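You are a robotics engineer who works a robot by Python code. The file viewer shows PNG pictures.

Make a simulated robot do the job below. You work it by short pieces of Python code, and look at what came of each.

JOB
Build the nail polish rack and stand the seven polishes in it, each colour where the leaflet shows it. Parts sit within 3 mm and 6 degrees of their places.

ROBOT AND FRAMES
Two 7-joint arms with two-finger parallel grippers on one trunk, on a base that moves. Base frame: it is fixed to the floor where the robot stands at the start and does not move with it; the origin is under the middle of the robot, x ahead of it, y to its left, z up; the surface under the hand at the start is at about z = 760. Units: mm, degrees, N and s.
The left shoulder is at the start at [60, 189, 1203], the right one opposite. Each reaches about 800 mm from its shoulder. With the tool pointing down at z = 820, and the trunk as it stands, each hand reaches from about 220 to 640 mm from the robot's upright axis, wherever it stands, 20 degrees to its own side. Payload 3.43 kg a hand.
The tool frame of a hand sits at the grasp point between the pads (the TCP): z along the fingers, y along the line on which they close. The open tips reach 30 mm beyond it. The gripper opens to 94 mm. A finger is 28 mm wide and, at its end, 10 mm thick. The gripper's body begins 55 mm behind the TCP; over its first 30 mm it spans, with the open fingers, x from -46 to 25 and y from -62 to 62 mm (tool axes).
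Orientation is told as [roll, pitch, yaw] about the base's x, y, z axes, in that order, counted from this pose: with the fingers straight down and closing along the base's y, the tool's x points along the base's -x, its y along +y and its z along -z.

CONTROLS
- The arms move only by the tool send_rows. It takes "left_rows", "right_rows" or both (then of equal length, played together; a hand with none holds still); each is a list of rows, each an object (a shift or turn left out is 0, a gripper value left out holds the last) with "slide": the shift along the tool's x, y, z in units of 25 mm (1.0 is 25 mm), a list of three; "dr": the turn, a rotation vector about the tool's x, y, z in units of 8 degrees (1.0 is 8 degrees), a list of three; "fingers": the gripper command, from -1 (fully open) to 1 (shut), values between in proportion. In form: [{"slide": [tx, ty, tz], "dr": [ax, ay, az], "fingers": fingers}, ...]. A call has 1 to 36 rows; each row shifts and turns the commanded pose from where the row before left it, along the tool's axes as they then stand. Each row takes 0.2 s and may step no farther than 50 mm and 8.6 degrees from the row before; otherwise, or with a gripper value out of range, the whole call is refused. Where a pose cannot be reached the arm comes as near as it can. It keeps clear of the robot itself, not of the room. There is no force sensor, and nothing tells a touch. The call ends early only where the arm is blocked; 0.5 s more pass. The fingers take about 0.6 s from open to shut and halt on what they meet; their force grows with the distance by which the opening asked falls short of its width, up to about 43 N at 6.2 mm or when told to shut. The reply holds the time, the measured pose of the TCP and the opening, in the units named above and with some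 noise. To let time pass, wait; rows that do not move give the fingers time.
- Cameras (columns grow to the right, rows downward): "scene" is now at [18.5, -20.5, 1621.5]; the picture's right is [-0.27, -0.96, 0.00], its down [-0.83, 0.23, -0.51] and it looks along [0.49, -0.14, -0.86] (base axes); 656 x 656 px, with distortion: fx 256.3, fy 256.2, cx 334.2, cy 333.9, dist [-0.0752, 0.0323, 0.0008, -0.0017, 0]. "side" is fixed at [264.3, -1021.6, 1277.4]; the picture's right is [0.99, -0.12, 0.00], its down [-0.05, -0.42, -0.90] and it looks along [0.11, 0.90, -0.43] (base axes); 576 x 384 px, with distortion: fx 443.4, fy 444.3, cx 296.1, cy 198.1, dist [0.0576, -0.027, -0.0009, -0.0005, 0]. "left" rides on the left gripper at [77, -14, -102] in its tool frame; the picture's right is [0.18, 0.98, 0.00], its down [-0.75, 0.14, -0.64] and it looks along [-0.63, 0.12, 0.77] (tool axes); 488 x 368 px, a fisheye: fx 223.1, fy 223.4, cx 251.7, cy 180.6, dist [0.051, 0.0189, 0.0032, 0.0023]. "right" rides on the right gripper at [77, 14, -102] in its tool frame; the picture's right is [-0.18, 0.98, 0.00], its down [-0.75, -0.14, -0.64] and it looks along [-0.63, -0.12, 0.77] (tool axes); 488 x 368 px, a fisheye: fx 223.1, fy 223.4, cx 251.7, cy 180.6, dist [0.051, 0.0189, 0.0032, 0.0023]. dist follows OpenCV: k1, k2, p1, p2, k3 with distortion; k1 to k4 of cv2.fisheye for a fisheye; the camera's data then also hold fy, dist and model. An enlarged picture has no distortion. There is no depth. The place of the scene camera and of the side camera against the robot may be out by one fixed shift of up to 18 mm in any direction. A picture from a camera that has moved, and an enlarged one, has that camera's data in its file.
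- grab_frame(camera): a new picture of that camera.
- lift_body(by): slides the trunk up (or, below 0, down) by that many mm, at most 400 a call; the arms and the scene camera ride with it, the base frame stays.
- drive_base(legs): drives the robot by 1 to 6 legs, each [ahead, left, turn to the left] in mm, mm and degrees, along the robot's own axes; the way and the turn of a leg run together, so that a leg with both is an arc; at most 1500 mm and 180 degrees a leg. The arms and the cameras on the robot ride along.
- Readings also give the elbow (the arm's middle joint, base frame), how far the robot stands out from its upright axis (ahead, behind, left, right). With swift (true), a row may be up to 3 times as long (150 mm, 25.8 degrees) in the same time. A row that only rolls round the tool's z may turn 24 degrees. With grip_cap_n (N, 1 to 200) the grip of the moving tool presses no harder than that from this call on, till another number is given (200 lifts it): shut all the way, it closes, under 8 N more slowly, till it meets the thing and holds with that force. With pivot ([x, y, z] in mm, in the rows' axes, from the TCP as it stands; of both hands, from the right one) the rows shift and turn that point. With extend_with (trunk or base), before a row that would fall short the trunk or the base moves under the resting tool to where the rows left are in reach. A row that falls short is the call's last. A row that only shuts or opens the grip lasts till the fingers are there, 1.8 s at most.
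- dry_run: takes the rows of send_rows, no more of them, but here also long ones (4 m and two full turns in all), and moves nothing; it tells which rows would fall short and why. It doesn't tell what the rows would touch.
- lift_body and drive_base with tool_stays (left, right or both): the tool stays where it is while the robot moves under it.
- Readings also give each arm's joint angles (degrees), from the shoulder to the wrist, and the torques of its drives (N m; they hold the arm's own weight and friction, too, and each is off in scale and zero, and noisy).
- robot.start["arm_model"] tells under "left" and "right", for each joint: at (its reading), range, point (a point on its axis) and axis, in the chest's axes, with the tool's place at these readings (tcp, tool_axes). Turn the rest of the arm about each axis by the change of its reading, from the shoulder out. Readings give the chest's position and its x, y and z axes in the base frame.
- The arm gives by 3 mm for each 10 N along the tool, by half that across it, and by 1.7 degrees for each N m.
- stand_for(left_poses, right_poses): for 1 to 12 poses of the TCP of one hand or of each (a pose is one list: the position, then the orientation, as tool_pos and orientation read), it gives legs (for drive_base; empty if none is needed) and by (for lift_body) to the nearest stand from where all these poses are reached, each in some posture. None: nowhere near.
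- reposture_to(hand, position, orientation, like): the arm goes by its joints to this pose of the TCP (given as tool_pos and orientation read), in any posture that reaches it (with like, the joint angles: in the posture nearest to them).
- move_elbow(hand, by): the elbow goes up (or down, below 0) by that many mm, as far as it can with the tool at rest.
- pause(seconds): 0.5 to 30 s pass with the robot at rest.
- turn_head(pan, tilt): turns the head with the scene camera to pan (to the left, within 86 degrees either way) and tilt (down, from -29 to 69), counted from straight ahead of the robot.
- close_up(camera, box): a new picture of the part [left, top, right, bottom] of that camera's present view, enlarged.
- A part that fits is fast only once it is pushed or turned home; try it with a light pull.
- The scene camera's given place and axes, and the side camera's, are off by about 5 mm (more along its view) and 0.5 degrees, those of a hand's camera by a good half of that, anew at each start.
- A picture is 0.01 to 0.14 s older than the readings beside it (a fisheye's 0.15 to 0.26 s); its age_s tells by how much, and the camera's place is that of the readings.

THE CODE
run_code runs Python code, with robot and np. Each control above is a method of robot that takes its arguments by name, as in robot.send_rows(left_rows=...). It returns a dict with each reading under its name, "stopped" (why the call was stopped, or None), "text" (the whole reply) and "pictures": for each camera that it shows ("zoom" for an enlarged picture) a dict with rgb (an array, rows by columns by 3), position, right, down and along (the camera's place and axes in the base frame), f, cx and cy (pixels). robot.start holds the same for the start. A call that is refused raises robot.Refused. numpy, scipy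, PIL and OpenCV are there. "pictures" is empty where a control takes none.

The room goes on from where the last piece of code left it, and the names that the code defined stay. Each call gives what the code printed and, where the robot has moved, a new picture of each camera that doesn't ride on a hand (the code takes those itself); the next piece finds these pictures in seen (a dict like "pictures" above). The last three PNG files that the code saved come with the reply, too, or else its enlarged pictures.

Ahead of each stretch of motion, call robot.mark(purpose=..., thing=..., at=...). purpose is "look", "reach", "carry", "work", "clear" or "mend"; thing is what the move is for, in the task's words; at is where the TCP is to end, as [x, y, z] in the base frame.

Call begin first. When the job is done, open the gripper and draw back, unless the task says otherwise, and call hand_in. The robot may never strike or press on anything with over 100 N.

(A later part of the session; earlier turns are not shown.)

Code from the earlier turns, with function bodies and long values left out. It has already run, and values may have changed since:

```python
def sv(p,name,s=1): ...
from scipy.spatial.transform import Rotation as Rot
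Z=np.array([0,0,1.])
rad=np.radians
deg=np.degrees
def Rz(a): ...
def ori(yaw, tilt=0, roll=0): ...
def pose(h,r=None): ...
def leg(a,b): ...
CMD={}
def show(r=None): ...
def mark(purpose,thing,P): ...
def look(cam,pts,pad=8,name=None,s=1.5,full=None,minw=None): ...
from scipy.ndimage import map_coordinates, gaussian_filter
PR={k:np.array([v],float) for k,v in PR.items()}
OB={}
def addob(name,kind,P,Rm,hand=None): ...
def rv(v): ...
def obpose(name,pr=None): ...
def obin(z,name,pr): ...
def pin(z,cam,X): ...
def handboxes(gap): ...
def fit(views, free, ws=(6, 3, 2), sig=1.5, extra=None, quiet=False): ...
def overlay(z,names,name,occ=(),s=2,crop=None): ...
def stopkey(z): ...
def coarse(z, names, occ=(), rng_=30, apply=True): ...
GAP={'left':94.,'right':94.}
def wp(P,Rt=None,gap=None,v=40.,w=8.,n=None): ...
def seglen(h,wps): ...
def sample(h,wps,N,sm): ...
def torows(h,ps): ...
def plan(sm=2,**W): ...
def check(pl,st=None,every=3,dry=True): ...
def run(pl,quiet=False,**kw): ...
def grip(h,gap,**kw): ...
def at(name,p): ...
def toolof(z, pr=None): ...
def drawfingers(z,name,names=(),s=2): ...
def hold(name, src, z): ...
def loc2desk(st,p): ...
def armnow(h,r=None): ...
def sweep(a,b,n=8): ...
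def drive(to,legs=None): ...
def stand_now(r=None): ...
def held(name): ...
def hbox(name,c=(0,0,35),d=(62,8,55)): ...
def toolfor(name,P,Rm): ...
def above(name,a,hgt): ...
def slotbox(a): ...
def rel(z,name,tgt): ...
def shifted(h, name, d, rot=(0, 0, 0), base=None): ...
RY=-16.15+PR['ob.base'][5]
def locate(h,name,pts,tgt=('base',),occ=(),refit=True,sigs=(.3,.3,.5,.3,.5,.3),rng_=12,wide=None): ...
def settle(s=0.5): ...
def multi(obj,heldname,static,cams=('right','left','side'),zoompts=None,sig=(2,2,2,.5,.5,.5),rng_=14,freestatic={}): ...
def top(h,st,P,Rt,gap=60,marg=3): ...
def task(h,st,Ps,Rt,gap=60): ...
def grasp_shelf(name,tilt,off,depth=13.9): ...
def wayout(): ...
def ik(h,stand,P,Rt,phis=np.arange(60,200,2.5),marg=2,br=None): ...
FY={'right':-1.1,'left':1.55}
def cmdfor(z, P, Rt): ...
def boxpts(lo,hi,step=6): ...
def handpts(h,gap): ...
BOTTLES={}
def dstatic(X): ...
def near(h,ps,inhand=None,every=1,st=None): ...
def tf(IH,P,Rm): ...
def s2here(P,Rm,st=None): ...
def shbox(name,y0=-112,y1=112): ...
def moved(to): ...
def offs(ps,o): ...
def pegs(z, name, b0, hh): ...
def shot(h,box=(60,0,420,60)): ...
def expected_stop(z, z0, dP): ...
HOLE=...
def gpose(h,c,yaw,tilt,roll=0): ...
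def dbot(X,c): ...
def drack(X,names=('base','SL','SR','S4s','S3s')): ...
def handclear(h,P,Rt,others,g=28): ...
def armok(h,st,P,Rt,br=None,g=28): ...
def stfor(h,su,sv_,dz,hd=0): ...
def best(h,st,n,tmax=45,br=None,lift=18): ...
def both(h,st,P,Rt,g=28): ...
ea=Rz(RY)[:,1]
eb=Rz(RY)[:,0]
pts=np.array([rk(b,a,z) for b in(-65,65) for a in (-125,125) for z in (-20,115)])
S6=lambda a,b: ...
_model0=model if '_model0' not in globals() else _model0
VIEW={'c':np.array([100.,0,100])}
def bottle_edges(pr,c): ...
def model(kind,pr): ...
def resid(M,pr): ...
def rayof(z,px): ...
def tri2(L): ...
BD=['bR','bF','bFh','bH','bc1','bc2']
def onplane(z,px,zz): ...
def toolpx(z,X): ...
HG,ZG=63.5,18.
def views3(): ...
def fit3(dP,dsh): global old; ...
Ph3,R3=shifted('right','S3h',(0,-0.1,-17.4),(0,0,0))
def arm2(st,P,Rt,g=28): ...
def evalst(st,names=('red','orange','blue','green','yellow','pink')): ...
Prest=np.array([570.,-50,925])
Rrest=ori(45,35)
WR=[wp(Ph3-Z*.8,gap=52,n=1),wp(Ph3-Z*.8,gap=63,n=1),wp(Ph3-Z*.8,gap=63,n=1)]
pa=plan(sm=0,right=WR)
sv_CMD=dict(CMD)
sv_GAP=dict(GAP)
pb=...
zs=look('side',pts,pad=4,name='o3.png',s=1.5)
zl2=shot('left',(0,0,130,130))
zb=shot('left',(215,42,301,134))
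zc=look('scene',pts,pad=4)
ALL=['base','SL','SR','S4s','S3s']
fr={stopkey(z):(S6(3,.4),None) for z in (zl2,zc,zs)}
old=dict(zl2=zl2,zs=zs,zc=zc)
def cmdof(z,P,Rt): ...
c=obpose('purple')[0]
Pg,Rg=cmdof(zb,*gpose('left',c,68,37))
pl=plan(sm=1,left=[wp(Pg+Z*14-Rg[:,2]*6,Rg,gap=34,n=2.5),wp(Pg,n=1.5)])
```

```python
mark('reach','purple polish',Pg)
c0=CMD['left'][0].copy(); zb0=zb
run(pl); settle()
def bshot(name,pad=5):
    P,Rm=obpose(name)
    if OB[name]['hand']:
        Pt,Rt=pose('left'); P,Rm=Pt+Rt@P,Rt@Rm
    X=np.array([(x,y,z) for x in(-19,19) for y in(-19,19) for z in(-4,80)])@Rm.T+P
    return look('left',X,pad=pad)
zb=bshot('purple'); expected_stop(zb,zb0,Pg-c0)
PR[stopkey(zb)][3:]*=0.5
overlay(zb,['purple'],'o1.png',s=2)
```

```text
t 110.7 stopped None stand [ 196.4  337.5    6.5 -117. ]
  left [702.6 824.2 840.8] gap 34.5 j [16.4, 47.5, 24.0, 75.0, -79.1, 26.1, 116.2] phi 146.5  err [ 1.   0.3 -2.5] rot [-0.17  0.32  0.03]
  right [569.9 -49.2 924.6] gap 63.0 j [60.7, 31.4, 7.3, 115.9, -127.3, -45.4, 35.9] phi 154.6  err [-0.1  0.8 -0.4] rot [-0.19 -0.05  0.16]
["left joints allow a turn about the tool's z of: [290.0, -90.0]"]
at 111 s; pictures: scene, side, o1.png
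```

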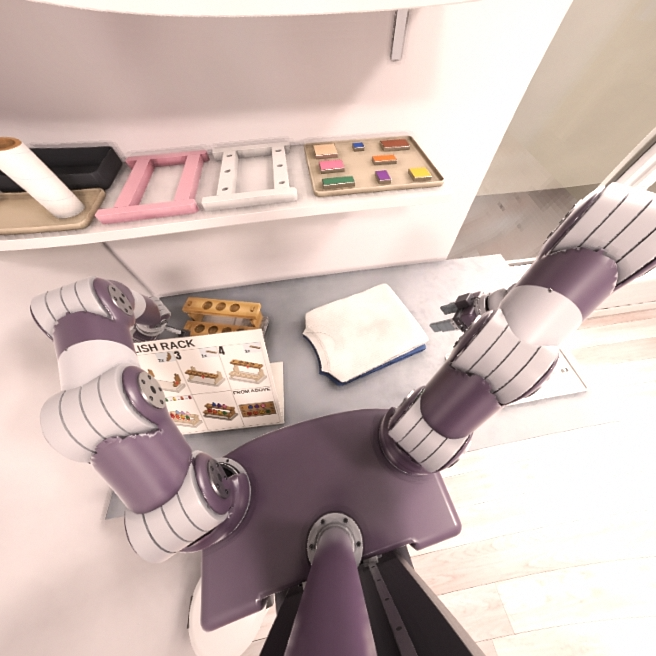

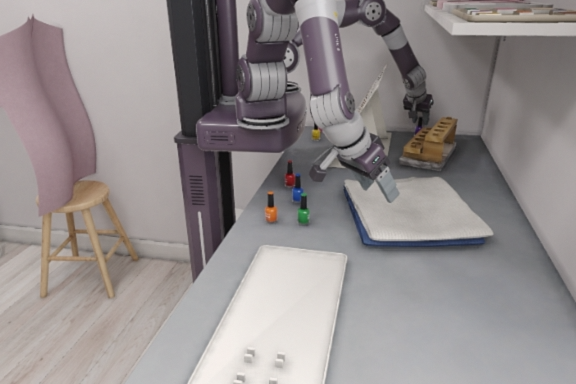

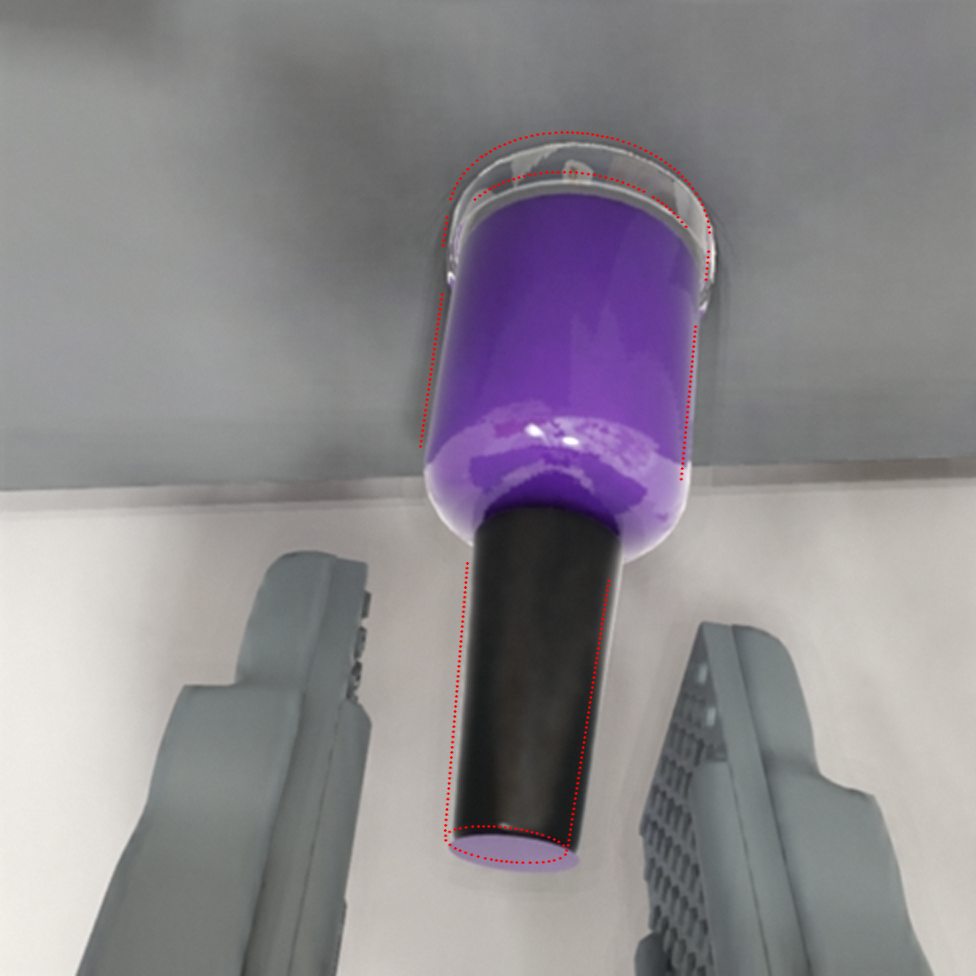

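```python
zl3=shot('left',(0,0,130,130)); zw2=shot('left',(120,0,300,70))
PR[stopkey(zb)][3:]=0
fit([(zb,['purple'])],{stopkey(zb):(S6(2,.3),None)},ws=(10,5,3))
fr={stopkey(zb):(S6(2,.4),None)}
fit([(zb,['purple']),(zl3,['SL','S4s','S3s'],['base'])],fr,ws=(8,5,3))
overlay(zl3,ALL,'o2.png',s=1.5)
fr={stopkey(zb):(S6(2,.4),None),stopkey(zb0):(S6(2,.4),None),'ob.purple':([3,3,.3,.1,.1,1e-6],None)}; fr.update({k:([1.],None) for k in BD})
fit([(zb,['purple']),(zb0,['purple']),(zl3,['SL','S4s','S3s'],['base']),(old['zl2'],['SL','S4s','S3s'],['base'])],fr,ws=(4,3,2))
overlay(zb,['purple'],'o1.png',s=2)
def intool(z,name):
    Pt,Rt=toolof(z); P,Rm=obin(z,name,PR); return Rt.T@(P+Rm[:,2]*HG-Pt),Rt.T@Rm[:,2]
print(intool(zb,'purple'), toolof(zb)[0]-CMD['left'][0], deg(Rot.from_matrix(toolof(zb)[1]@CMD['left'][1].T).as_rotvec()))
```

```text
med res [('le', 'purple', 146, 0.45)]
med res [('le', 'purple', 149, 0.48), ('le', 'SL', 43, 0.49), ('le', 'S4s', 43, 2.27), ('le', 'S3s', 10, 0.2)]
ob.purple [705.1  834.71 760.47   0.04  -0.05   0.  ] +- [0.2  0.39 0.29 0.1  0.07 0.  ]
bR [14.44] +- [0.07]
bF [15.23] +- [0.13]
bFh [4.22] +- [0.19]
bH [74.21] +- [0.2]
bc1 [7.93] +- [0.07]
bc2 [6.57] +- [0.06]
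med res [('le', 'purple', 141, 0.25), ('le', 'purple', 223, 0.38), ('le', 'SL', 50, 0.58), ('le', 'S4s', 66, 0.35), ('le', 'SL', 126, 0.29), ('le', 'S4s', 173, 0.38), ('le', 'S3s', 139, 0.19)]
(array([ 2.72,  2.63, 19.29]), array([-0.62,  0.01, -0.78])) [ 2.41  0.44 -2.57] [1.15 0.05 0.11]
at 111 s; pictures: o2.png, o1.png
```

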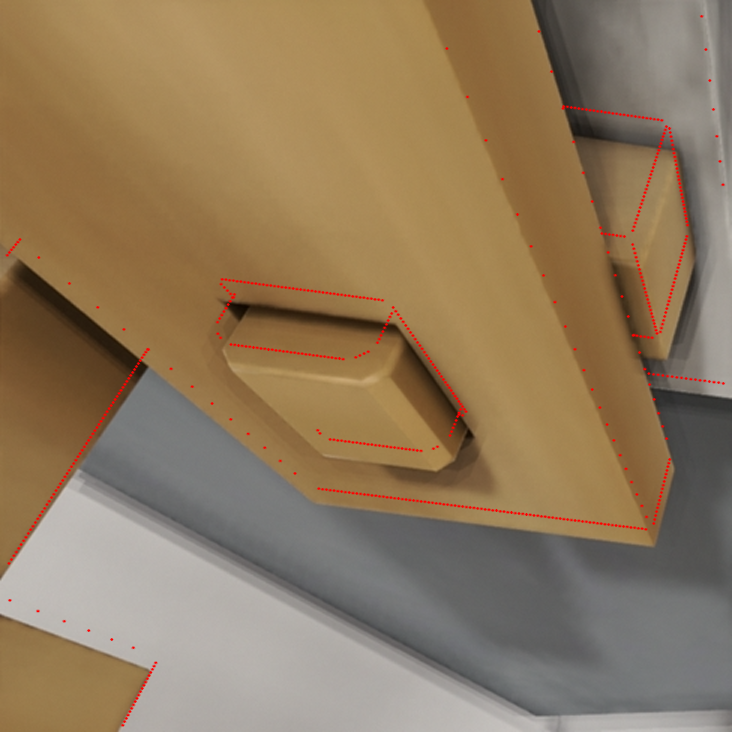

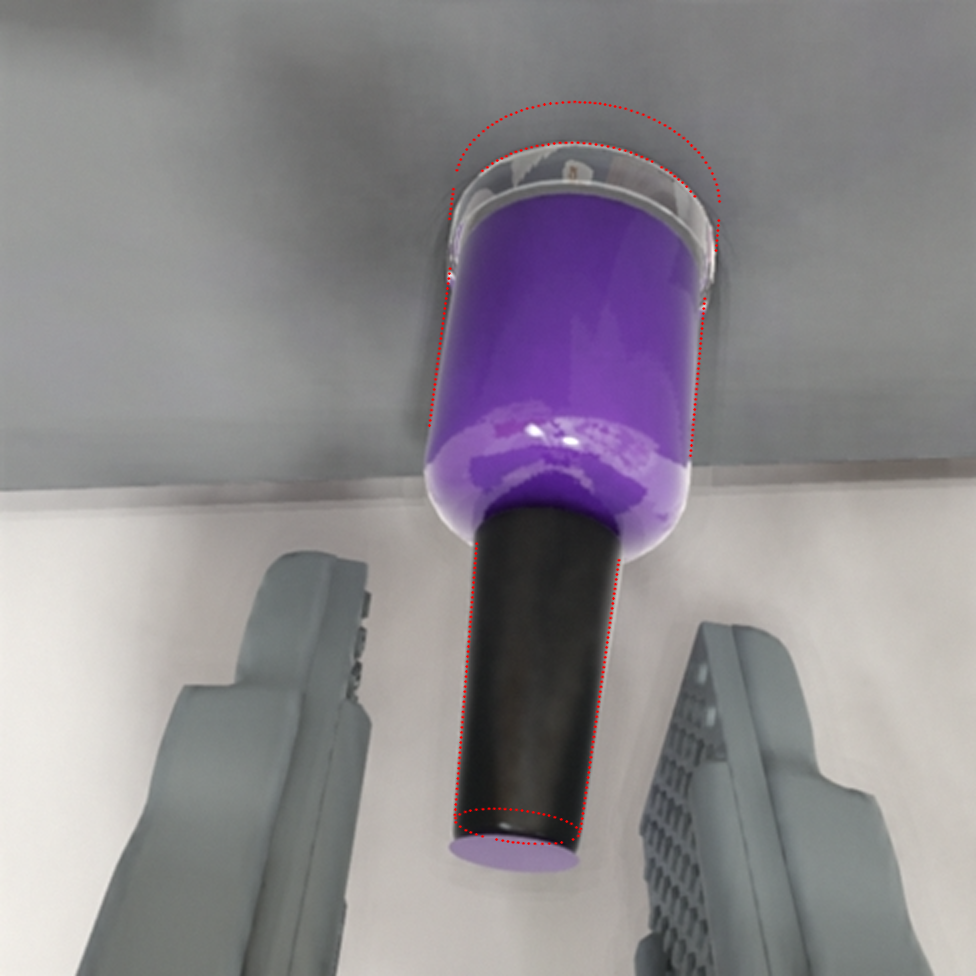

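```python
for k,v in dict(bR=14.6,bF=15.3,bFh=5.8,bH=74.46,bc1=7.97,bc2=6.5).items(): PR[k]=np.array([v])
def chroma(z):
    a=z['rgb'].astype(float); z['_g']=[gaussian_filter(a[...,k],0.7) for k in range(3)]+[gaussian_filter(1.5*(a.max(2)-a.min(2)),0.7)]; return z
chroma(zb); chroma(zb0)
addob('purple','bot',[705.02,834.87,760.54],np.eye(3))
expected_stop(zb0,old['zl2'],np.zeros(3))
fit([(old['zl2'],['SL','S4s','S3s'],['base'])],{stopkey(zb0):(S6(2,.4),None)},ws=(4,3,2))
expected_stop(zb,zb0,Pg-c0); PR[stopkey(zb)][3:]=0
print(coarse(zb,['purple'],rng_=14))
fit([(zb,['purple'])],{stopkey(zb):(S6(2,.3),None)},ws=(3,2))
fit([(zb,['purple']),(zl3,['SL','S4s','S3s'],['base'])],{stopkey(zb):(S6(2,.4),None)},ws=(4,3))
overlay(zl3,ALL,'o2.png',s=1.5); overlay(zb,['purple'],'o1.png',s=2)
```

```text
med res [('le', 'SL', 129, 0.26), ('le', 'S4s', 170, 0.39), ('le', 'S3s', 139, 0.17)]
((np.float64(128.40928796938857), 2, 11), array([-0.57,  0.72,  2.43]))
med res [('le', 'purple', 199, 0.29)]
med res [('le', 'purple', 199, 0.4), ('le', 'SL', 107, 0.79), ('le', 'S4s', 136, 0.37), ('le', 'S3s', 5, 0.67)]
at 111 s; pictures: o2.png, o1.png
```

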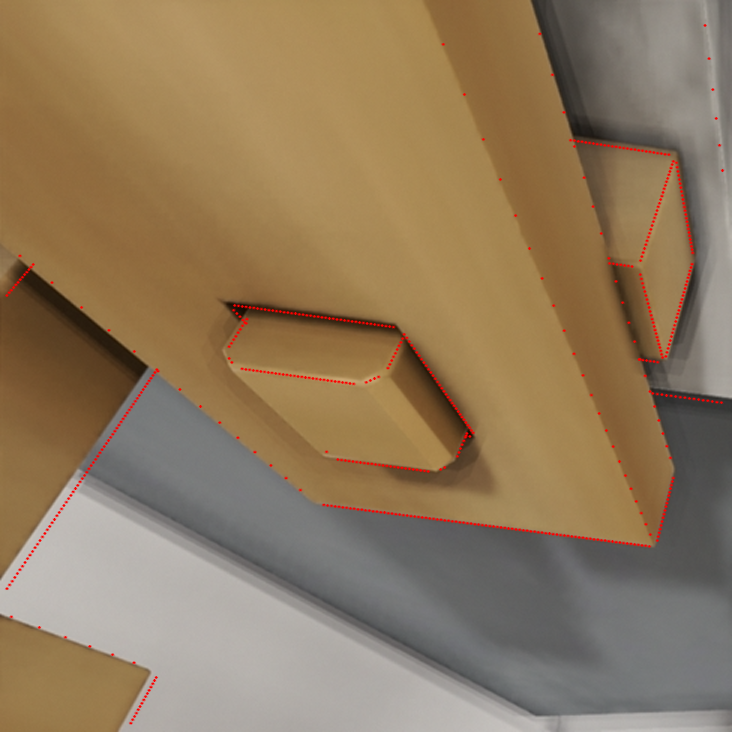

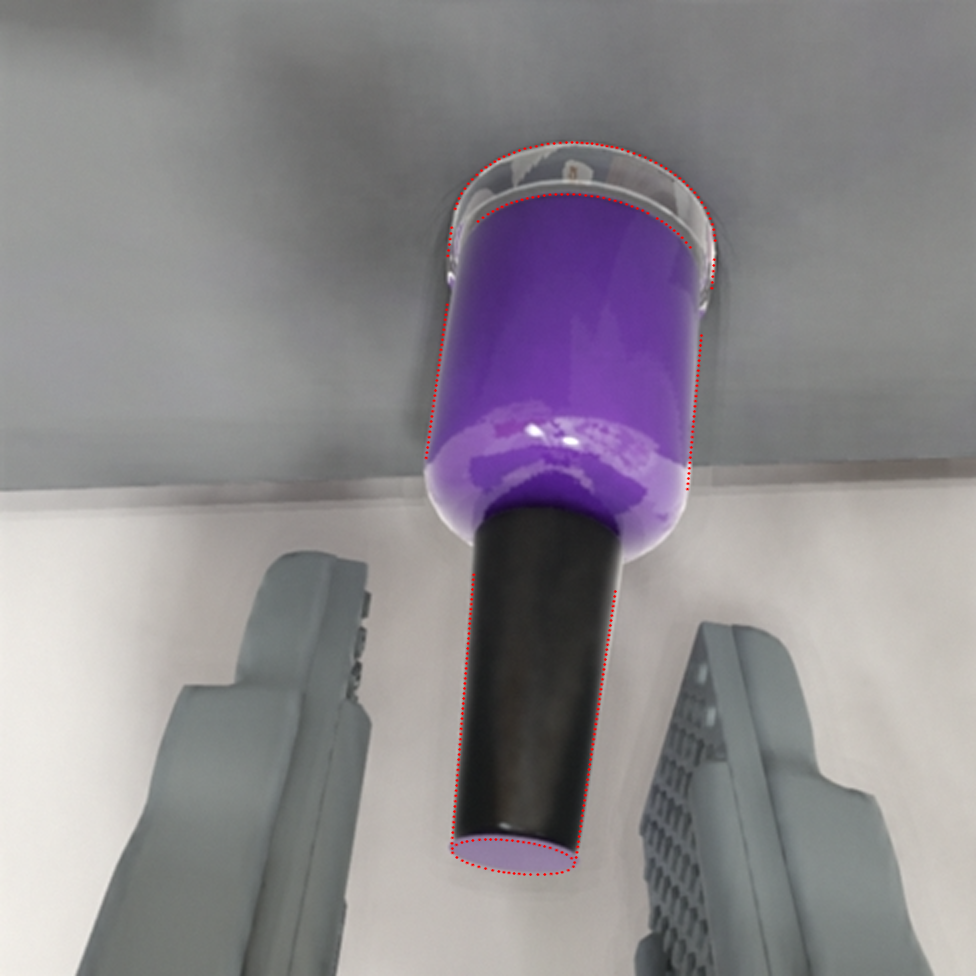

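```python
fr={stopkey(zb):(S6(2,.4),None),stopkey(zb0):(S6(2,.4),None),'ob.purple':([3,3,.3,.1,.1,1e-6],[705,834.8,760.6,0,0,0])}; fr.update({k:([1.],None) for k in BD})
fit([(zb,['purple']),(zb0,['purple']),(zl3,['SL','S4s','S3s'],['base']),(old['zl2'],['SL','S4s','S3s'],['base'])],fr,ws=(5,4,3,2))
overlay(zb,['purple'],'o1.png',s=2); overlay(zl3,ALL,'o2.png',s=1.5)
print(intool(zb,'purple'), toolof(zb)[0]-CMD['left'][0], deg(Rot.from_matrix(toolof(zb)[1]@CMD['left'][1].T).as_rotvec()))
print(toolof(zb)[0]-toolof(zb0)[0],Pg-c0)
```

```text
ob.purple [704.94 834.82 760.45   0.    -0.01   0.  ] +- [0.16 0.36 0.28 0.1  0.07 0.  ]
bR [14.52] +- [0.06]
bF [15.24] +- [0.1]
bFh [5.71] +- [0.14]
bH [73.92] +- [0.2]
bc1 [7.94] +- [0.08]
bc2 [6.49] +- [0.06]
med res [('le', 'purple', 196, 0.34), ('le', 'purple', 212, 0.3), ('le', 'SL', 159, 0.2), ('le', 'S4s', 168, 0.24), ('le', 'S3s', 14, 0.22), ('le', 'SL', 127, 0.28), ('le', 'S4s', 164, 0.36), ('le', 'S3s', 140, 0.19)]
(array([ 0.13,  2.76, 17.29]), array([-0.6 ,  0.01, -0.8 ])) [ 2.2   0.19 -5.47] [-0.38  0.46  0.24]
[ 10.84  27.17 -49.71] [  9.48  27.26 -49.15]
at 111 s; pictures: o1.png, o2.png
```

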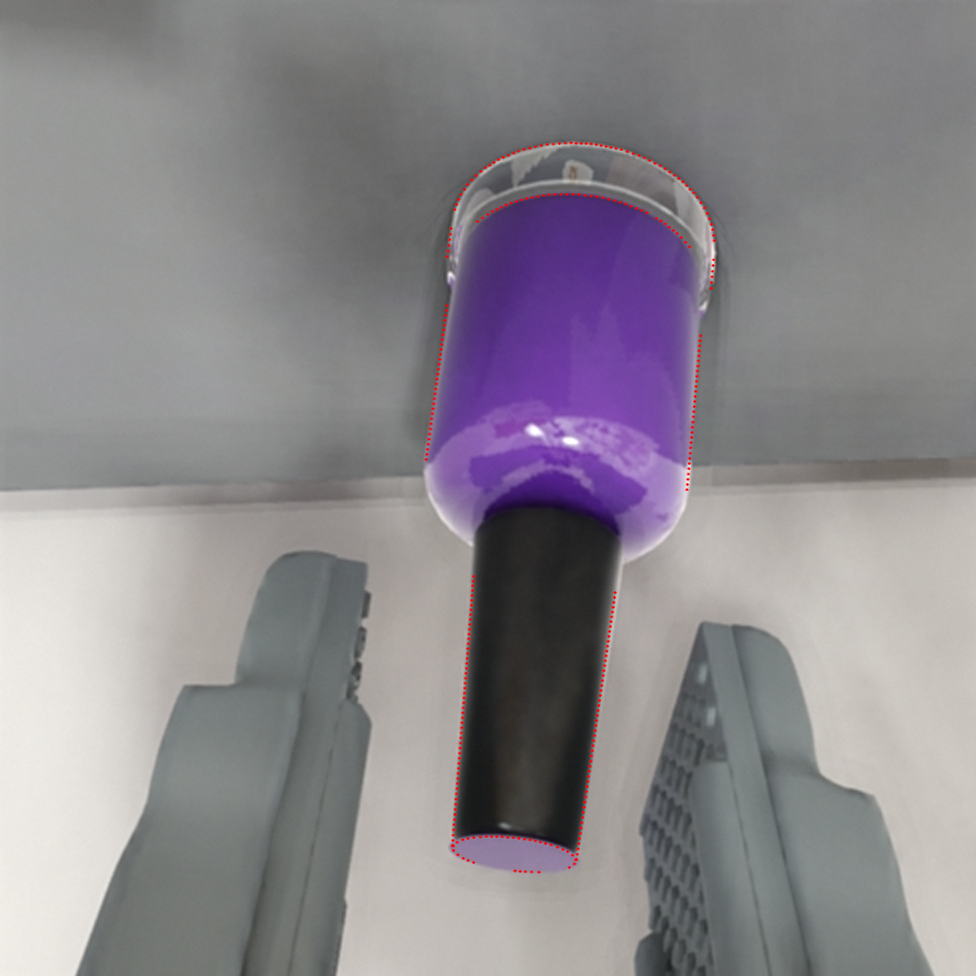

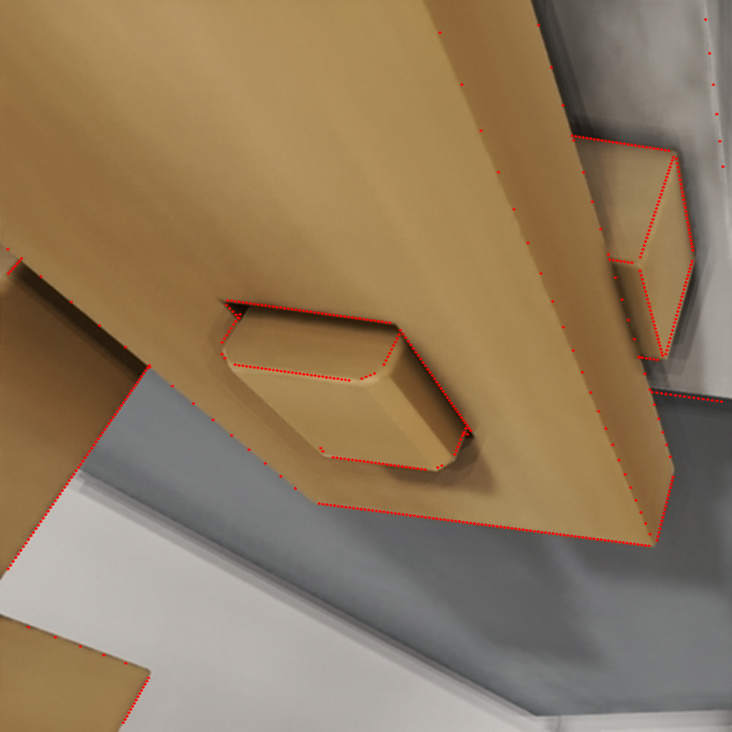

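```python
P,Rt=CMD['left']; Pg=P+Rt[:,1]*1.1
mark('reach','purple polish',Pg)
r=run({'left':[(Pg,Rt,24.),(Pg,Rt,0.)]},grip_cap_n=25); settle(); show()
zg=chroma(bshot('purple')); expected_stop(zg,zb,Pg-P)
hold('purpleH','purple',zg)
print(coarse(zg,['purpleH'],rng_=8,apply=False))
fit([(zg,['purpleH'])],{'ob.purpleH':(S6(2,2),None)},ws=(4,3,2))
print(intool(zg,'purpleH'),obin(zg,'purpleH',PR)[0]); overlay(zg,['purpleH'],'o1.png',s=2)
```

```text
t 112.7 stopped None stand [ 196.4  337.6    6.5 -117. ]
  left [700.7 824.8 838.9] gap 14.7 j [16.6, 47.2, 24.4, 75.1, -79.6, 25.9, 116.7] phi 146.7  err [ 0.2  0.4 -4.4] rot [-0.2   0.25  0.07]
  right [569.9 -49.  924.6] gap 63.0 j [60.7, 31.4, 7.3, 115.9, -127.3, -45.4, 35.9] phi 154.6  err [-0.1  1.  -0.4] rot [-0.19 -0.05  0.16]
["left joints allow a turn about the tool's z of: [290.0, -90.0]"]
t 113.2 stopped None stand [ 196.3  337.6    6.5 -117. ]
  left [700.5 824.2 838.9] gap 14.7 j [16.6, 47.1, 24.6, 75.2, -79.7, 25.9, 116.9] phi 146.9  err [-0.  -0.2 -4.4] rot [-0.2   0.25  0.07]
  right [569.8 -49.1 924.6] gap 63.0 j [60.7, 31.4, 7.3, 115.9, -127.3, -45.4, 35.9] phi 154.6  err [-0.2  0.9 -0.4] rot [-0.19 -0.05  0.16]
purpleH in hand [38.4   1.16 67.97] [-22.33  32.27 -65.35]
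((np.float64(140.37403319932133), -1, 6), array([0.16, 0.28, 1.37]))
ob.purpleH [38.11  0.76 68.96  0.48 -0.1  -0.37] +- [0.34 0.11 0.6  1.22 1.33 1.6 ]
med res [('le', 'purpleH', 92, 0.4)]
(array([-0.07,  1.94, 18.21]), array([-0.6 ,  0.02, -0.8 ])) [705.61 835.44 759.83]
at 113 s; pictures: scene, side, o1.png
```

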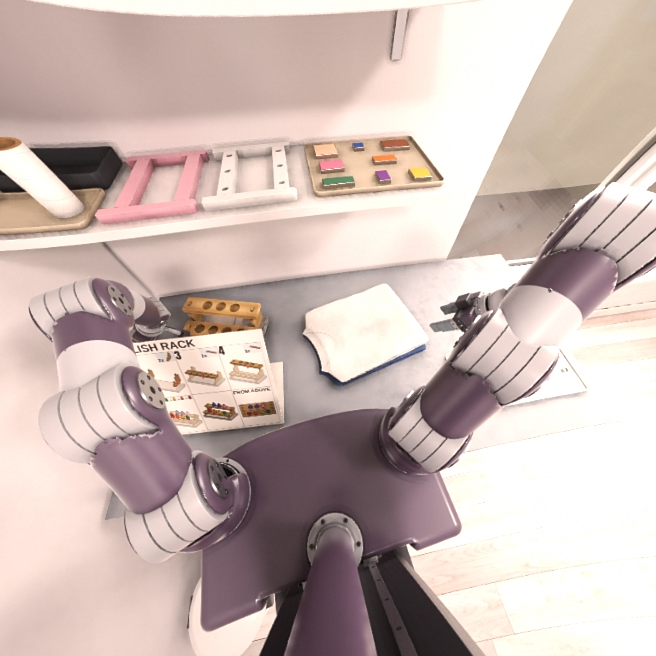

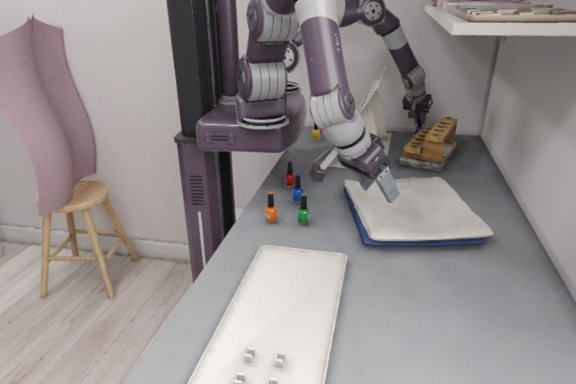

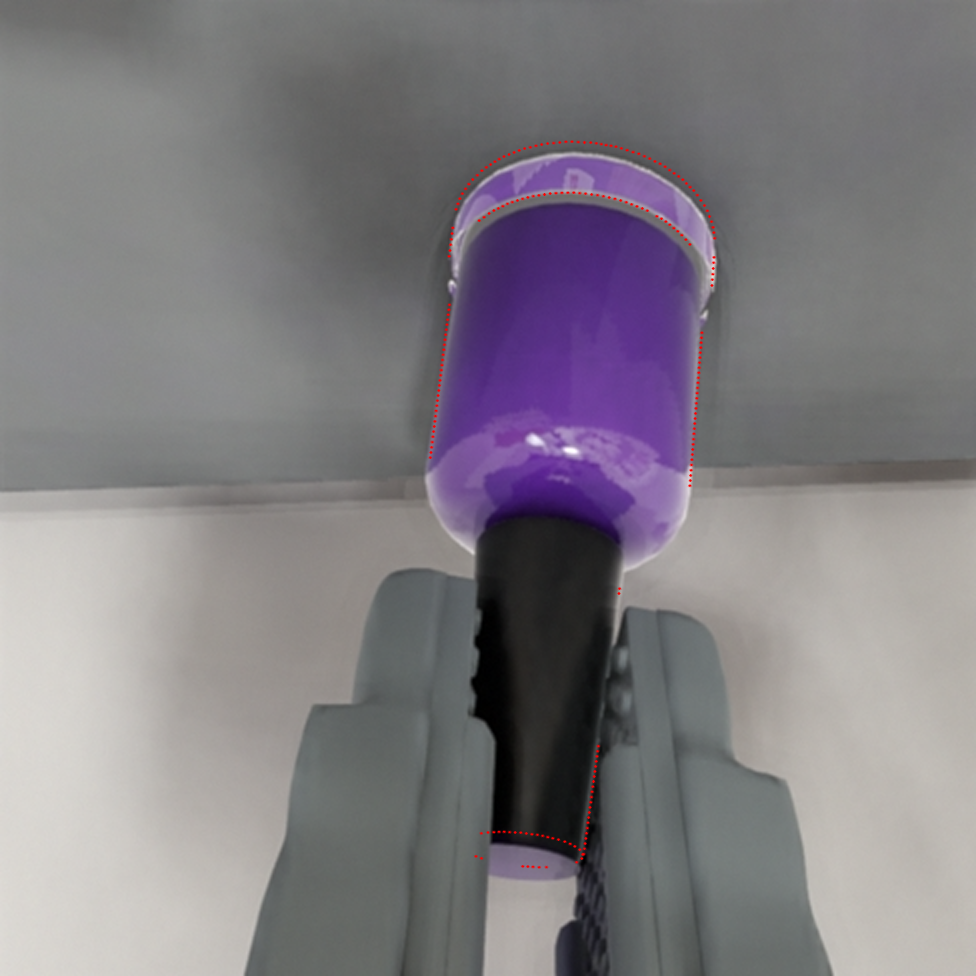

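```python
PR['bFt']=np.array([4.7])
_be0=bottle_edges if '_be0' not in globals() else _be0
def bottle_edges(pr,c):
    E=_be0(pr,c); a0=np.arctan2(c[1],c[0]); t=a0+np.radians(np.linspace(-55,55,12)); r,z=pr['bF'][0],pr['bFt'][0]
    return E+[((r*np.cos(p),r*np.sin(p),z),(r*np.cos(q_),r*np.sin(q_),z)) for p,q_ in zip(t,t[1:])]
def handboxes(gap):
    g=gap/2
    if gap<20: g+=1.2
    f=FY['left'] if gap<20 else 0
    return [((-16,f+g-.5,-56),(16,f+g+19,12)),((-16,f-g-19,-56),(16,f-g+.5,12)),((-15.5,f+g-.5,0),(15.5,f+g+13,32)),((-15.5,f-g-13,0),(15.5,f-g+.5,32)),((-27,-64,-120),(27,64,-53)),((-47,-30,-120),(0,30,-53)),((9,f+g-4.2,-56),(16,f+g,10)),((9,f-g,-56),(16,f-g+4.2,10))]
def lockon(z,name,rng_=14,occ=()):
    b,d=coarse(z,[name],occ,rng_=rng_,apply=False)
    if OB[name]['hand']: d=toolof(z)[1].T@d
    PR['ob.'+name][:3]+=d; return b
hold('purpleH','purple',zg); print(lockon(zg,'purpleH'))
fit([(zg,['purpleH'])],{'ob.purpleH':(S6(2,1),None),'bFt':([1],None)},ws=(3,2))
print(intool(zg,'purpleH'),obin(zg,'purpleH',PR)[0]); overlay(zg,['purpleH'],'o1.png',s=2)
zl4=shot('left',(0,0,130,130))
fit([(zl4,['SL','S4s','S3s'],['base'])],{stopkey(zl4):(S6(2,.4),None)},ws=(14,8,5,3))
print(toolof(zl4)[0]-toolof(zb)[0],obin(zg,'purpleH',PR)[0],obin(zg,'purpleH',PR)[1][:,2])
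```

```text
purpleH in hand [38.4   1.16 67.97] [-22.33  32.27 -65.35]
(np.float64(141.50704847122313), -1, 6)
ob.purpleH [37.26  0.84 67.47  0.25 -0.6  -0.19] +- [0.1  0.08 0.38 0.61 0.6  0.81]
bFt [5.03] +- [0.11]
med res [('le', 'purpleH', 171, 0.3)]
(array([-0.47,  1.69, 16.39]), array([-0.59,  0.01, -0.8 ])) [705.47 835.25 761.53]
med res [('le', 'SL', 161, 0.31), ('le', 'S4s', 173, 0.26), ('le', 'S3s', 14, 0.11)]
[-1.99  0.38 -0.31] [704.63 835.12 761.2 ] [-0.01 -0.01  1.  ]
at 113 s; pictures: o1.png
```

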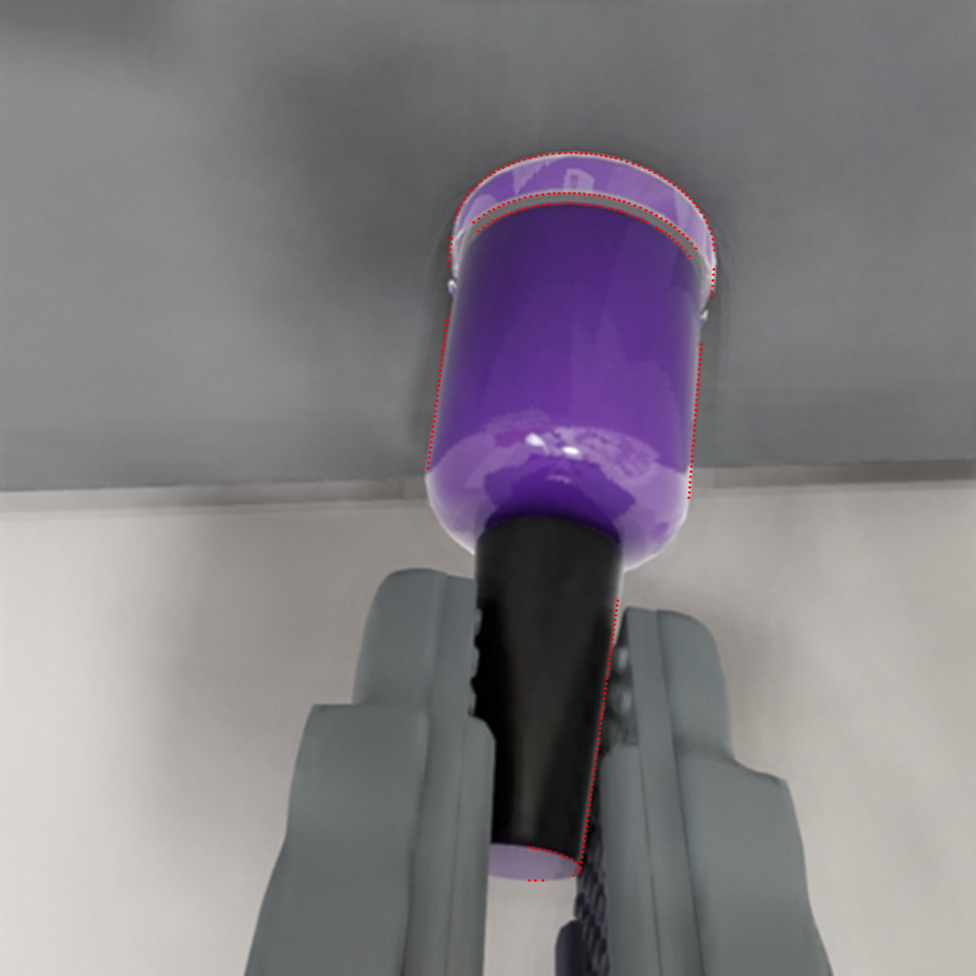

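```python
t_=np.linspace(0,2*np.pi,20,endpoint=False)
BP=np.array([(15.5*np.cos(a),15.5*np.sin(a),z) for a in t_ for z in (0,12,24,36)]+[(0,0,0)]+[(8*np.cos(a),8*np.sin(a),0) for a in t_])
def ihof(name): p,r=obpose(name); return (p,r,15,BP)
def upright(name,c,yaw):
    # tool pose (camera's frame) that stands the held bottle upright with its foot at c, tool heading = yaw
    p,r=obpose(name); ax=r[:,2]; t=deg(np.arctan2(-ax[0],-ax[2])); Rt=ori(yaw,t); a=Rt@ax
    Rt=rv(deg(np.cross(a,Z)))@Rt; return np.array(c,float)-Rt@p,Rt
BOTTLES.pop('purple',None)
OFFL=np.array([0,1,4.5])
def via(name,c,yaw,**k): P,Rt=upright(name,c,yaw); return wp(P+OFFL,Rt,**k)
c=obin(zg,'purpleH',PR)[0]; Hh=HOLE['purple']
W=[wp(CMD['left'][0]+[0,-2,25],n=2),via('purpleH',(722,800,850),58,n=3),via('purpleH',(735,730,885),42,n=3),via('purpleH',(750,640,884),30,n=3.3),via('purpleH',Hh+Z*17,27,n=2.7)]
pl=plan(left=W); near('left',offs(pl['left'],-OFFL),ihof('purpleH')); check(pl,every=30)
```

```text
0 [701 823 842] hand S4s 34 lf 42 wl 16 | part base 73.6 lf 90 zmin 765 | phi 122-150 j [ 16 -87  26 125] sh [131, 66] lf [0, 37] wl 18 self 198
1 [701 822 851] hand S4s 42 lf 44 wl 16 | part base 73.0 lf 91 zmin 774 | phi 122-147 j [ 16 -82  26 119] sh [123, 69] lf [6, 39] wl 18 self 190
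2 [702 819 866] hand S3s 48 lf 48 wl 20 | part base 69.9 lf 95 zmin 789 | phi 120-147 j [ 16 -82  26 119] sh [115, 62] lf [16, 47] wl 22 self 195
3 [706 811 885] hand S3s 57 lf 54 wl 27 | part S4s 66.8 lf 103 zmin 808 | phi 117-145 j [ 15 -77  25 112] sh [102, 58] lf [29, 52] wl 29 self 191
4 [712 801 906] hand S3s 73 lf 60 wl 38 | part S4s 57.1 lf 114 zmin 829 | phi 115-142 j [ 14 -72  25 104] sh [82, 50] lf [45, 60] wl 39 self 189
5 [718 787 924] hand S3s 72 lf 61 wl 51 | part S4s 51.2 lf 123 zmin 847 | phi 112-142 j [ 13 -72  23 102] sh [64, 41] lf [59, 69] wl 53 self 196
6 [722 768 938] hand S3s 63 lf 62 wl 71 | part S4s 48.8 lf 131 zmin 861 | phi 112-140 j [ 12 -67  22  94] sh [50, 39] lf [71, 71] wl 72 self 187
7 [725 745 950] hand S3s 60 lf 62 wl 94 | part S3s 34.9 lf 138 zmin 873 | phi 115-140 j [ 10 -67  20  91] sh [41, 37] lf [69, 69] wl 92 self 187
8 [729 721 958] hand S3s 63 lf 57 wl 115 | part S3s 25.2 lf 145 zmin 881 | phi 115-140 j [  8 -68  18  89] sh [34, 34] lf [63, 63] wl 112 self 187
9 [733 695 961] hand S3s 63 lf 54 wl 137 | part S3s 20.5 lf 150 zmin 884 | phi 115-142 j [  5 -75  16  96] sh [32, 32] lf [61, 61] wl 135 self 196
10 [737 668 961] hand S3s 62 lf 53 wl 161 | part S3s 18.7 lf 156 zmin 884 | phi 117-142 j [  3 -76  16  96] sh [33, 33] lf [59, 59] wl 149 self 194
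11 [741 643 960] hand S3s 61 lf 52 wl 184 | part S3s 17.9 lf 160 zmin 883 | phi 117-142 j [  0 -76  16  95] sh [34, 34] lf [59, 59] wl 145 self 191
12 [745 623 957] hand S3s 58 lf 54 wl 202 | part S3s 15.3 lf 164 zmin 880 | phi 117-142 j [ -2 -76  16  96] sh [35, 35] lf [61, 61] wl 142 self 189
13 [748 607 953] hand S3s 54 lf 57 wl 217 | part S3s 11.2 lf 168 zmin 876 | phi 117-142 j [ -4 -76  16  96] sh [38, 35] lf [63, 63] wl 138 self 187
14 [751 596 950] hand S3s 51 lf 59 wl 228 | part S3s 8.1 lf 170 zmin 873 | phi 117-142 j [ -6 -75  16  96] sh [40, 36] lf [65, 65] wl 136 self 186
15 [752 592 949] hand S3s 50 lf 60 wl 232 | part S3s 7.0 lf 171 zmin 872 | phi 117-145 j [ -6 -84  16 105] sh [41, 34] lf [66, 66] wl 135 self 197
rows 16
0  | l [701 824 847] phi 122-150 j1,5,7 [ 16 -63  98] sh [127, 96, 64] lf 3 wl 18 dk 55 self 151 | arms 254
15  | l [752 593 954] phi 117-142 j1,5,7 [ -6 -45  64] sh [37, 37, 33] lf 66 wl 136 dk 162 self 135 | arms 254
every row is in reach
at 113 s; pictures: scene, side
```

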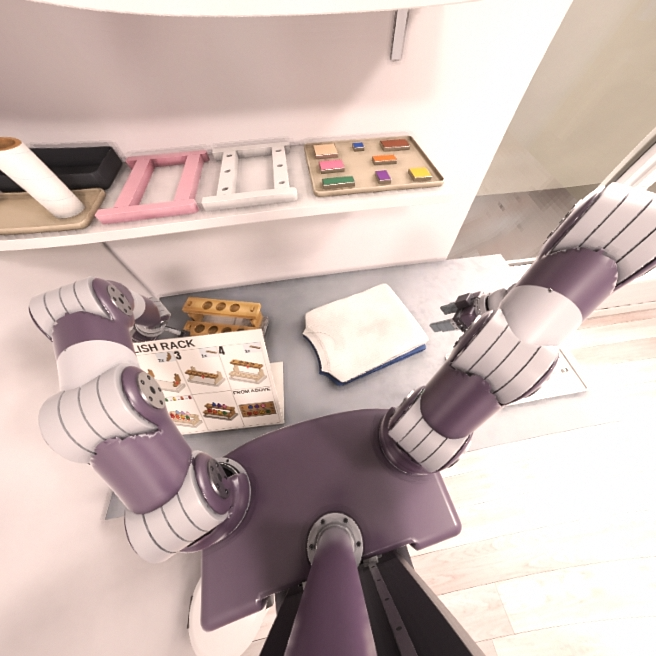

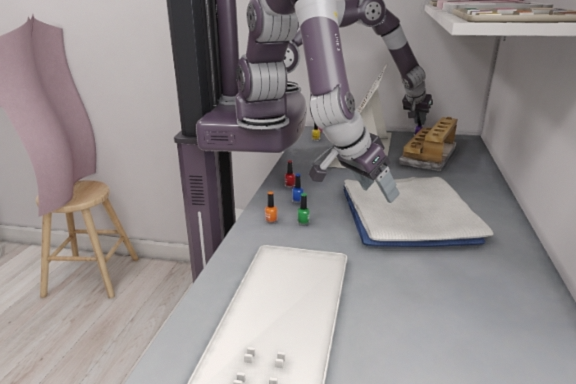

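```python
mark('carry','purple polish',pl['left'][-1][0]-Z*17)
run(pl); settle()
def rackshots():
    return shot('left',(70,0,430,150))
zh=chroma(bshot('purpleH',pad=12)); zk=rackshots()
zs=look('side',pts,pad=4); zc=look('scene',pts,pad=4)
stopkey(zh)
overlay(zh,['purpleH','S3s'],'o1.png',s=2); overlay(zk,ALL,'o2.png',occ=['purpleH'],s=2); sv(zs,'o3.png',1.5)
```

```text
t 116.9 stopped None stand [ 196.1  336.9    6.5 -117. ]
  left [752.  591.9 951.4] gap 14.7 j [-5.9, 25.8, 23.3, 92.1, -71.1, 16.8, 91.6] phi 141.2  err [ 0.  -1.  -2.1] rot [ 0.15  0.13 -0.01]
  right [569.8 -49.6 924.4] gap 63.0 j [60.7, 31.4, 7.3, 115.9, -127.3, -45.4, 35.9] phi 154.6  err [-0.2  0.4 -0.6] rot [-0.19 -0.05  0.16]
["left joints allow a turn about the tool's z of: [270.0, -120.0]"]
at 117 s; pictures: scene, side, o1.png, o2.png, o3.png
```

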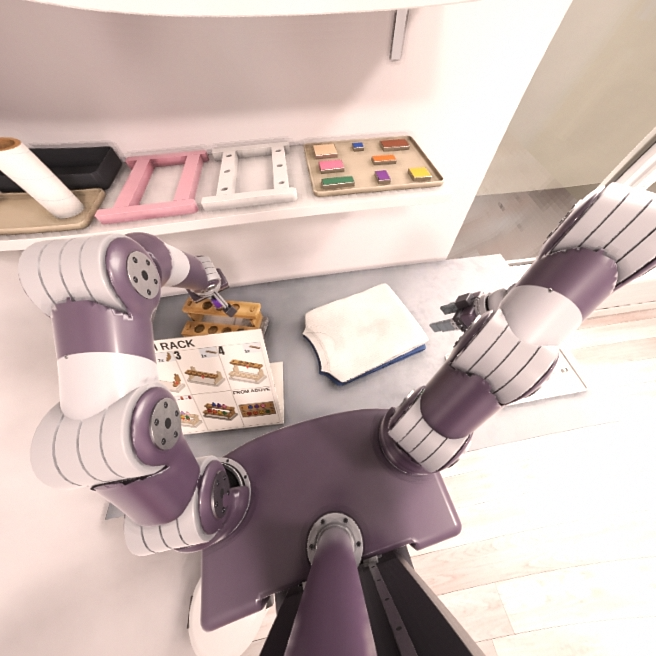

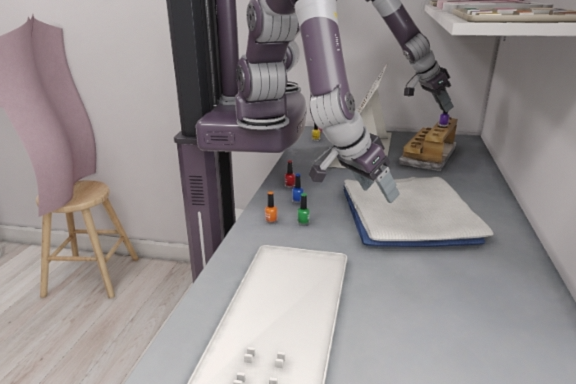

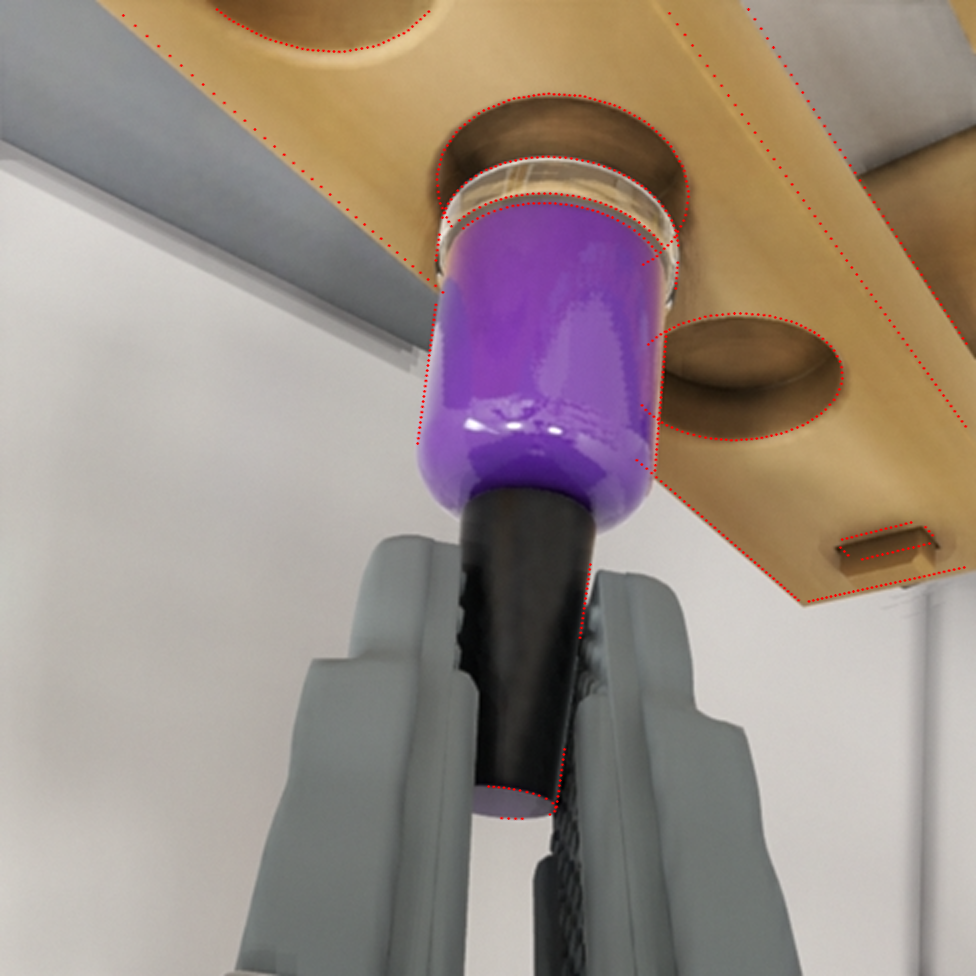

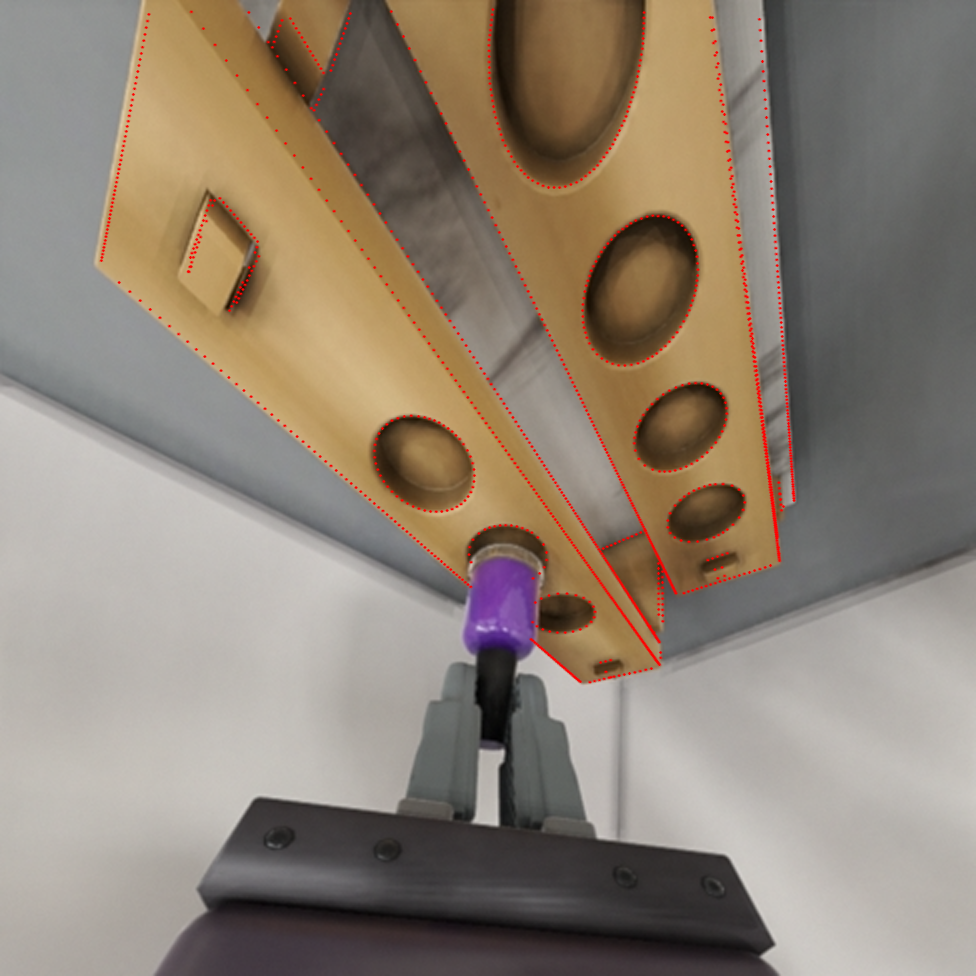

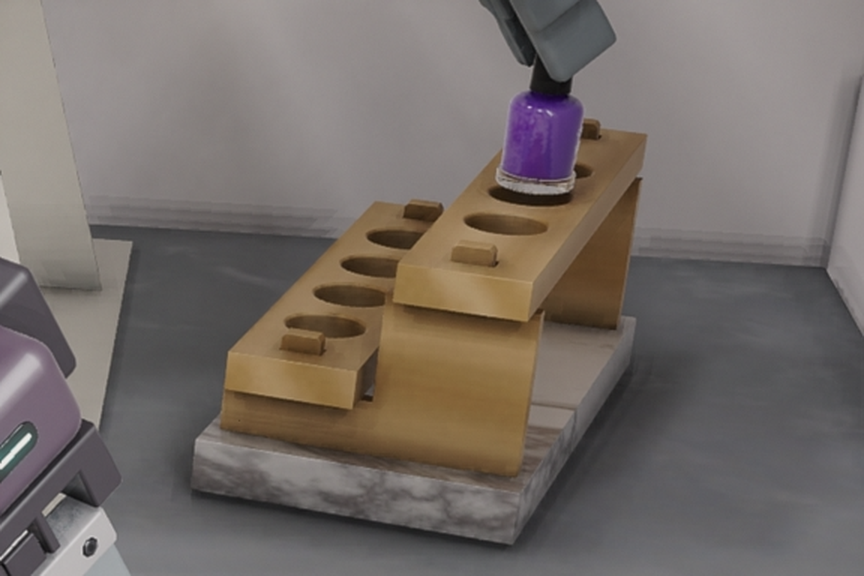

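```python
def botboxes():
    B=[]
    for (r,z0,z1) in ((14.6,.3,36),(6.5,36,73.5)):
        for a in (15,30,45,60,75): B.append(((-r*np.cos(rad(a))*.985,-r*np.sin(rad(a))*.985,z0),(r*np.cos(rad(a))*.985,r*np.sin(rad(a))*.985,z1)))
    return np.array(B,float)
BB=botboxes(); BBO=BB.copy(); BBO[:,:,:2]*=1.17; BBO[:5,0,2]=-1
def model(kind,pr):
    if kind=='bot': return np.array(bottle_edges(pr,VIEW['c']),float),BB*[.9,.9,1]
    if kind=='occ': return np.zeros((0,2,3)),BBO
    return _model0(kind,pr)
def occof(name):
    n=name+'.o'; P,Rm=obpose(name); addob(n,'occ',P,Rm,hand=OB[name]['hand']); return n
def report(z,name,col):
    P,Rm=obin(z,name,PR); Rb=Rz(RY); d=Rb.T@(P-HOLE[col]); ax=Rb.T@Rm[:,2]
    print(name,'foot - hole floor (b,a,z)',d,'lean',deg(ax[:2])); return d,ax
placed=[]
def measure_hover(col,side=True,ws=(5,3,2)):
    nm=col+'H'; zh=chroma(bshot(nm,pad=12)); zk=rackshots(); oc=[occof(nm)]+[occof(p) for p in placed]
    return zh,zk,oc
oc=[occof('purpleH')]
fit([(zh,['purpleH'])],{'ob.purpleH':(S6(1,1),None)},ws=(3,2))
fit([(zk,ALL,oc),(zh,['S3s'],oc)],{stopkey(zh):(S6(3,.5),0)},ws=(5,3,2))
d,ax=report(zh,'purpleH','purple')
P,Rm=obin(zh,'purpleH',PR); addob('bw','bot',P,Rm)
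expected_stop(zs,old['zs'],np.zeros(3)); chroma(zs)
fit([(zs,ALL,[occof('bw')])],{stopkey(zs):(S6(2,.2),None)},ws=(3,2))
fit([(zs,['bw'])],{'ob.bw':([1,1,1,.3,.3,1e-6],None)},ws=(3,2)); report(zs,'bw','purple')
zh_={k:v for k,v in zh.items()}
fit([(zs,['bw']),(zh,['bw'])],{'ob.bw':([2,2,2,1,1,1e-6],None)},ws=(3,2)); report(zs,'bw','purple')
overlay(zs,['bw','S3s'],'o3.png',s=3,crop=(800,100,1400,600))
print(toolof(zh)[0]-CMD['left'][0], deg(Rot.from_matrix(toolof(zh)[1]@CMD['left'][1].T).as_rotvec()))
```

```text
ob.purpleH [37.24  0.84 67.57  0.29 -0.49 -0.23] +- [0.11 0.09 0.31 0.61 0.56 0.81]
med res [('le', 'purpleH', 140, 0.21)]
med res [('le', 'base', 107, 0.19), ('le', 'SL', 16, 0.22), ('le', 'SR', 35, 0.58), ('le', 'S4s', 466, 0.28), ('le', 'S3s', 335, 0.21), ('le', 'S3s', 266, 0.27)]
purpleH foot - hole floor (b,a,z) [-0.81 -0.04 17.55] lean [0.16 0.12]
med res [('si', 'base', 227, 0.41), ('si', 'SL', 63, 0.6), ('si', 'SR', 97, 0.32), ('si', 'S4s', 173, 0.24), ('si', 'S3s', 196, 0.23)]
ob.bw [760.29 597.99 872.17   0.03   0.05   0.  ] +- [0.34 0.96 0.39 0.3  0.29 0.  ]
med res [('si', 'bw', 31, 0.42)]
bw foot - hole floor (b,a,z) [ 0.22 -0.15 16.53] lean [0.22 0.11]
ob.bw [761.32 599.71 870.81  -0.21   0.9    0.  ] +- [0.27 0.19 0.24 0.36 0.5  0.  ]
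med res [('si', 'bw', 55, 1.03), ('le', 'bw', 121, 0.29)]
bw foot - hole floor (b,a,z) [ 0.73  1.79 15.18] lean [0.97 0.57]
[-0.71 -0.88 -3.85] [ 0.03  0.12 -0.13]
at 117 s; pictures: o3.png
```

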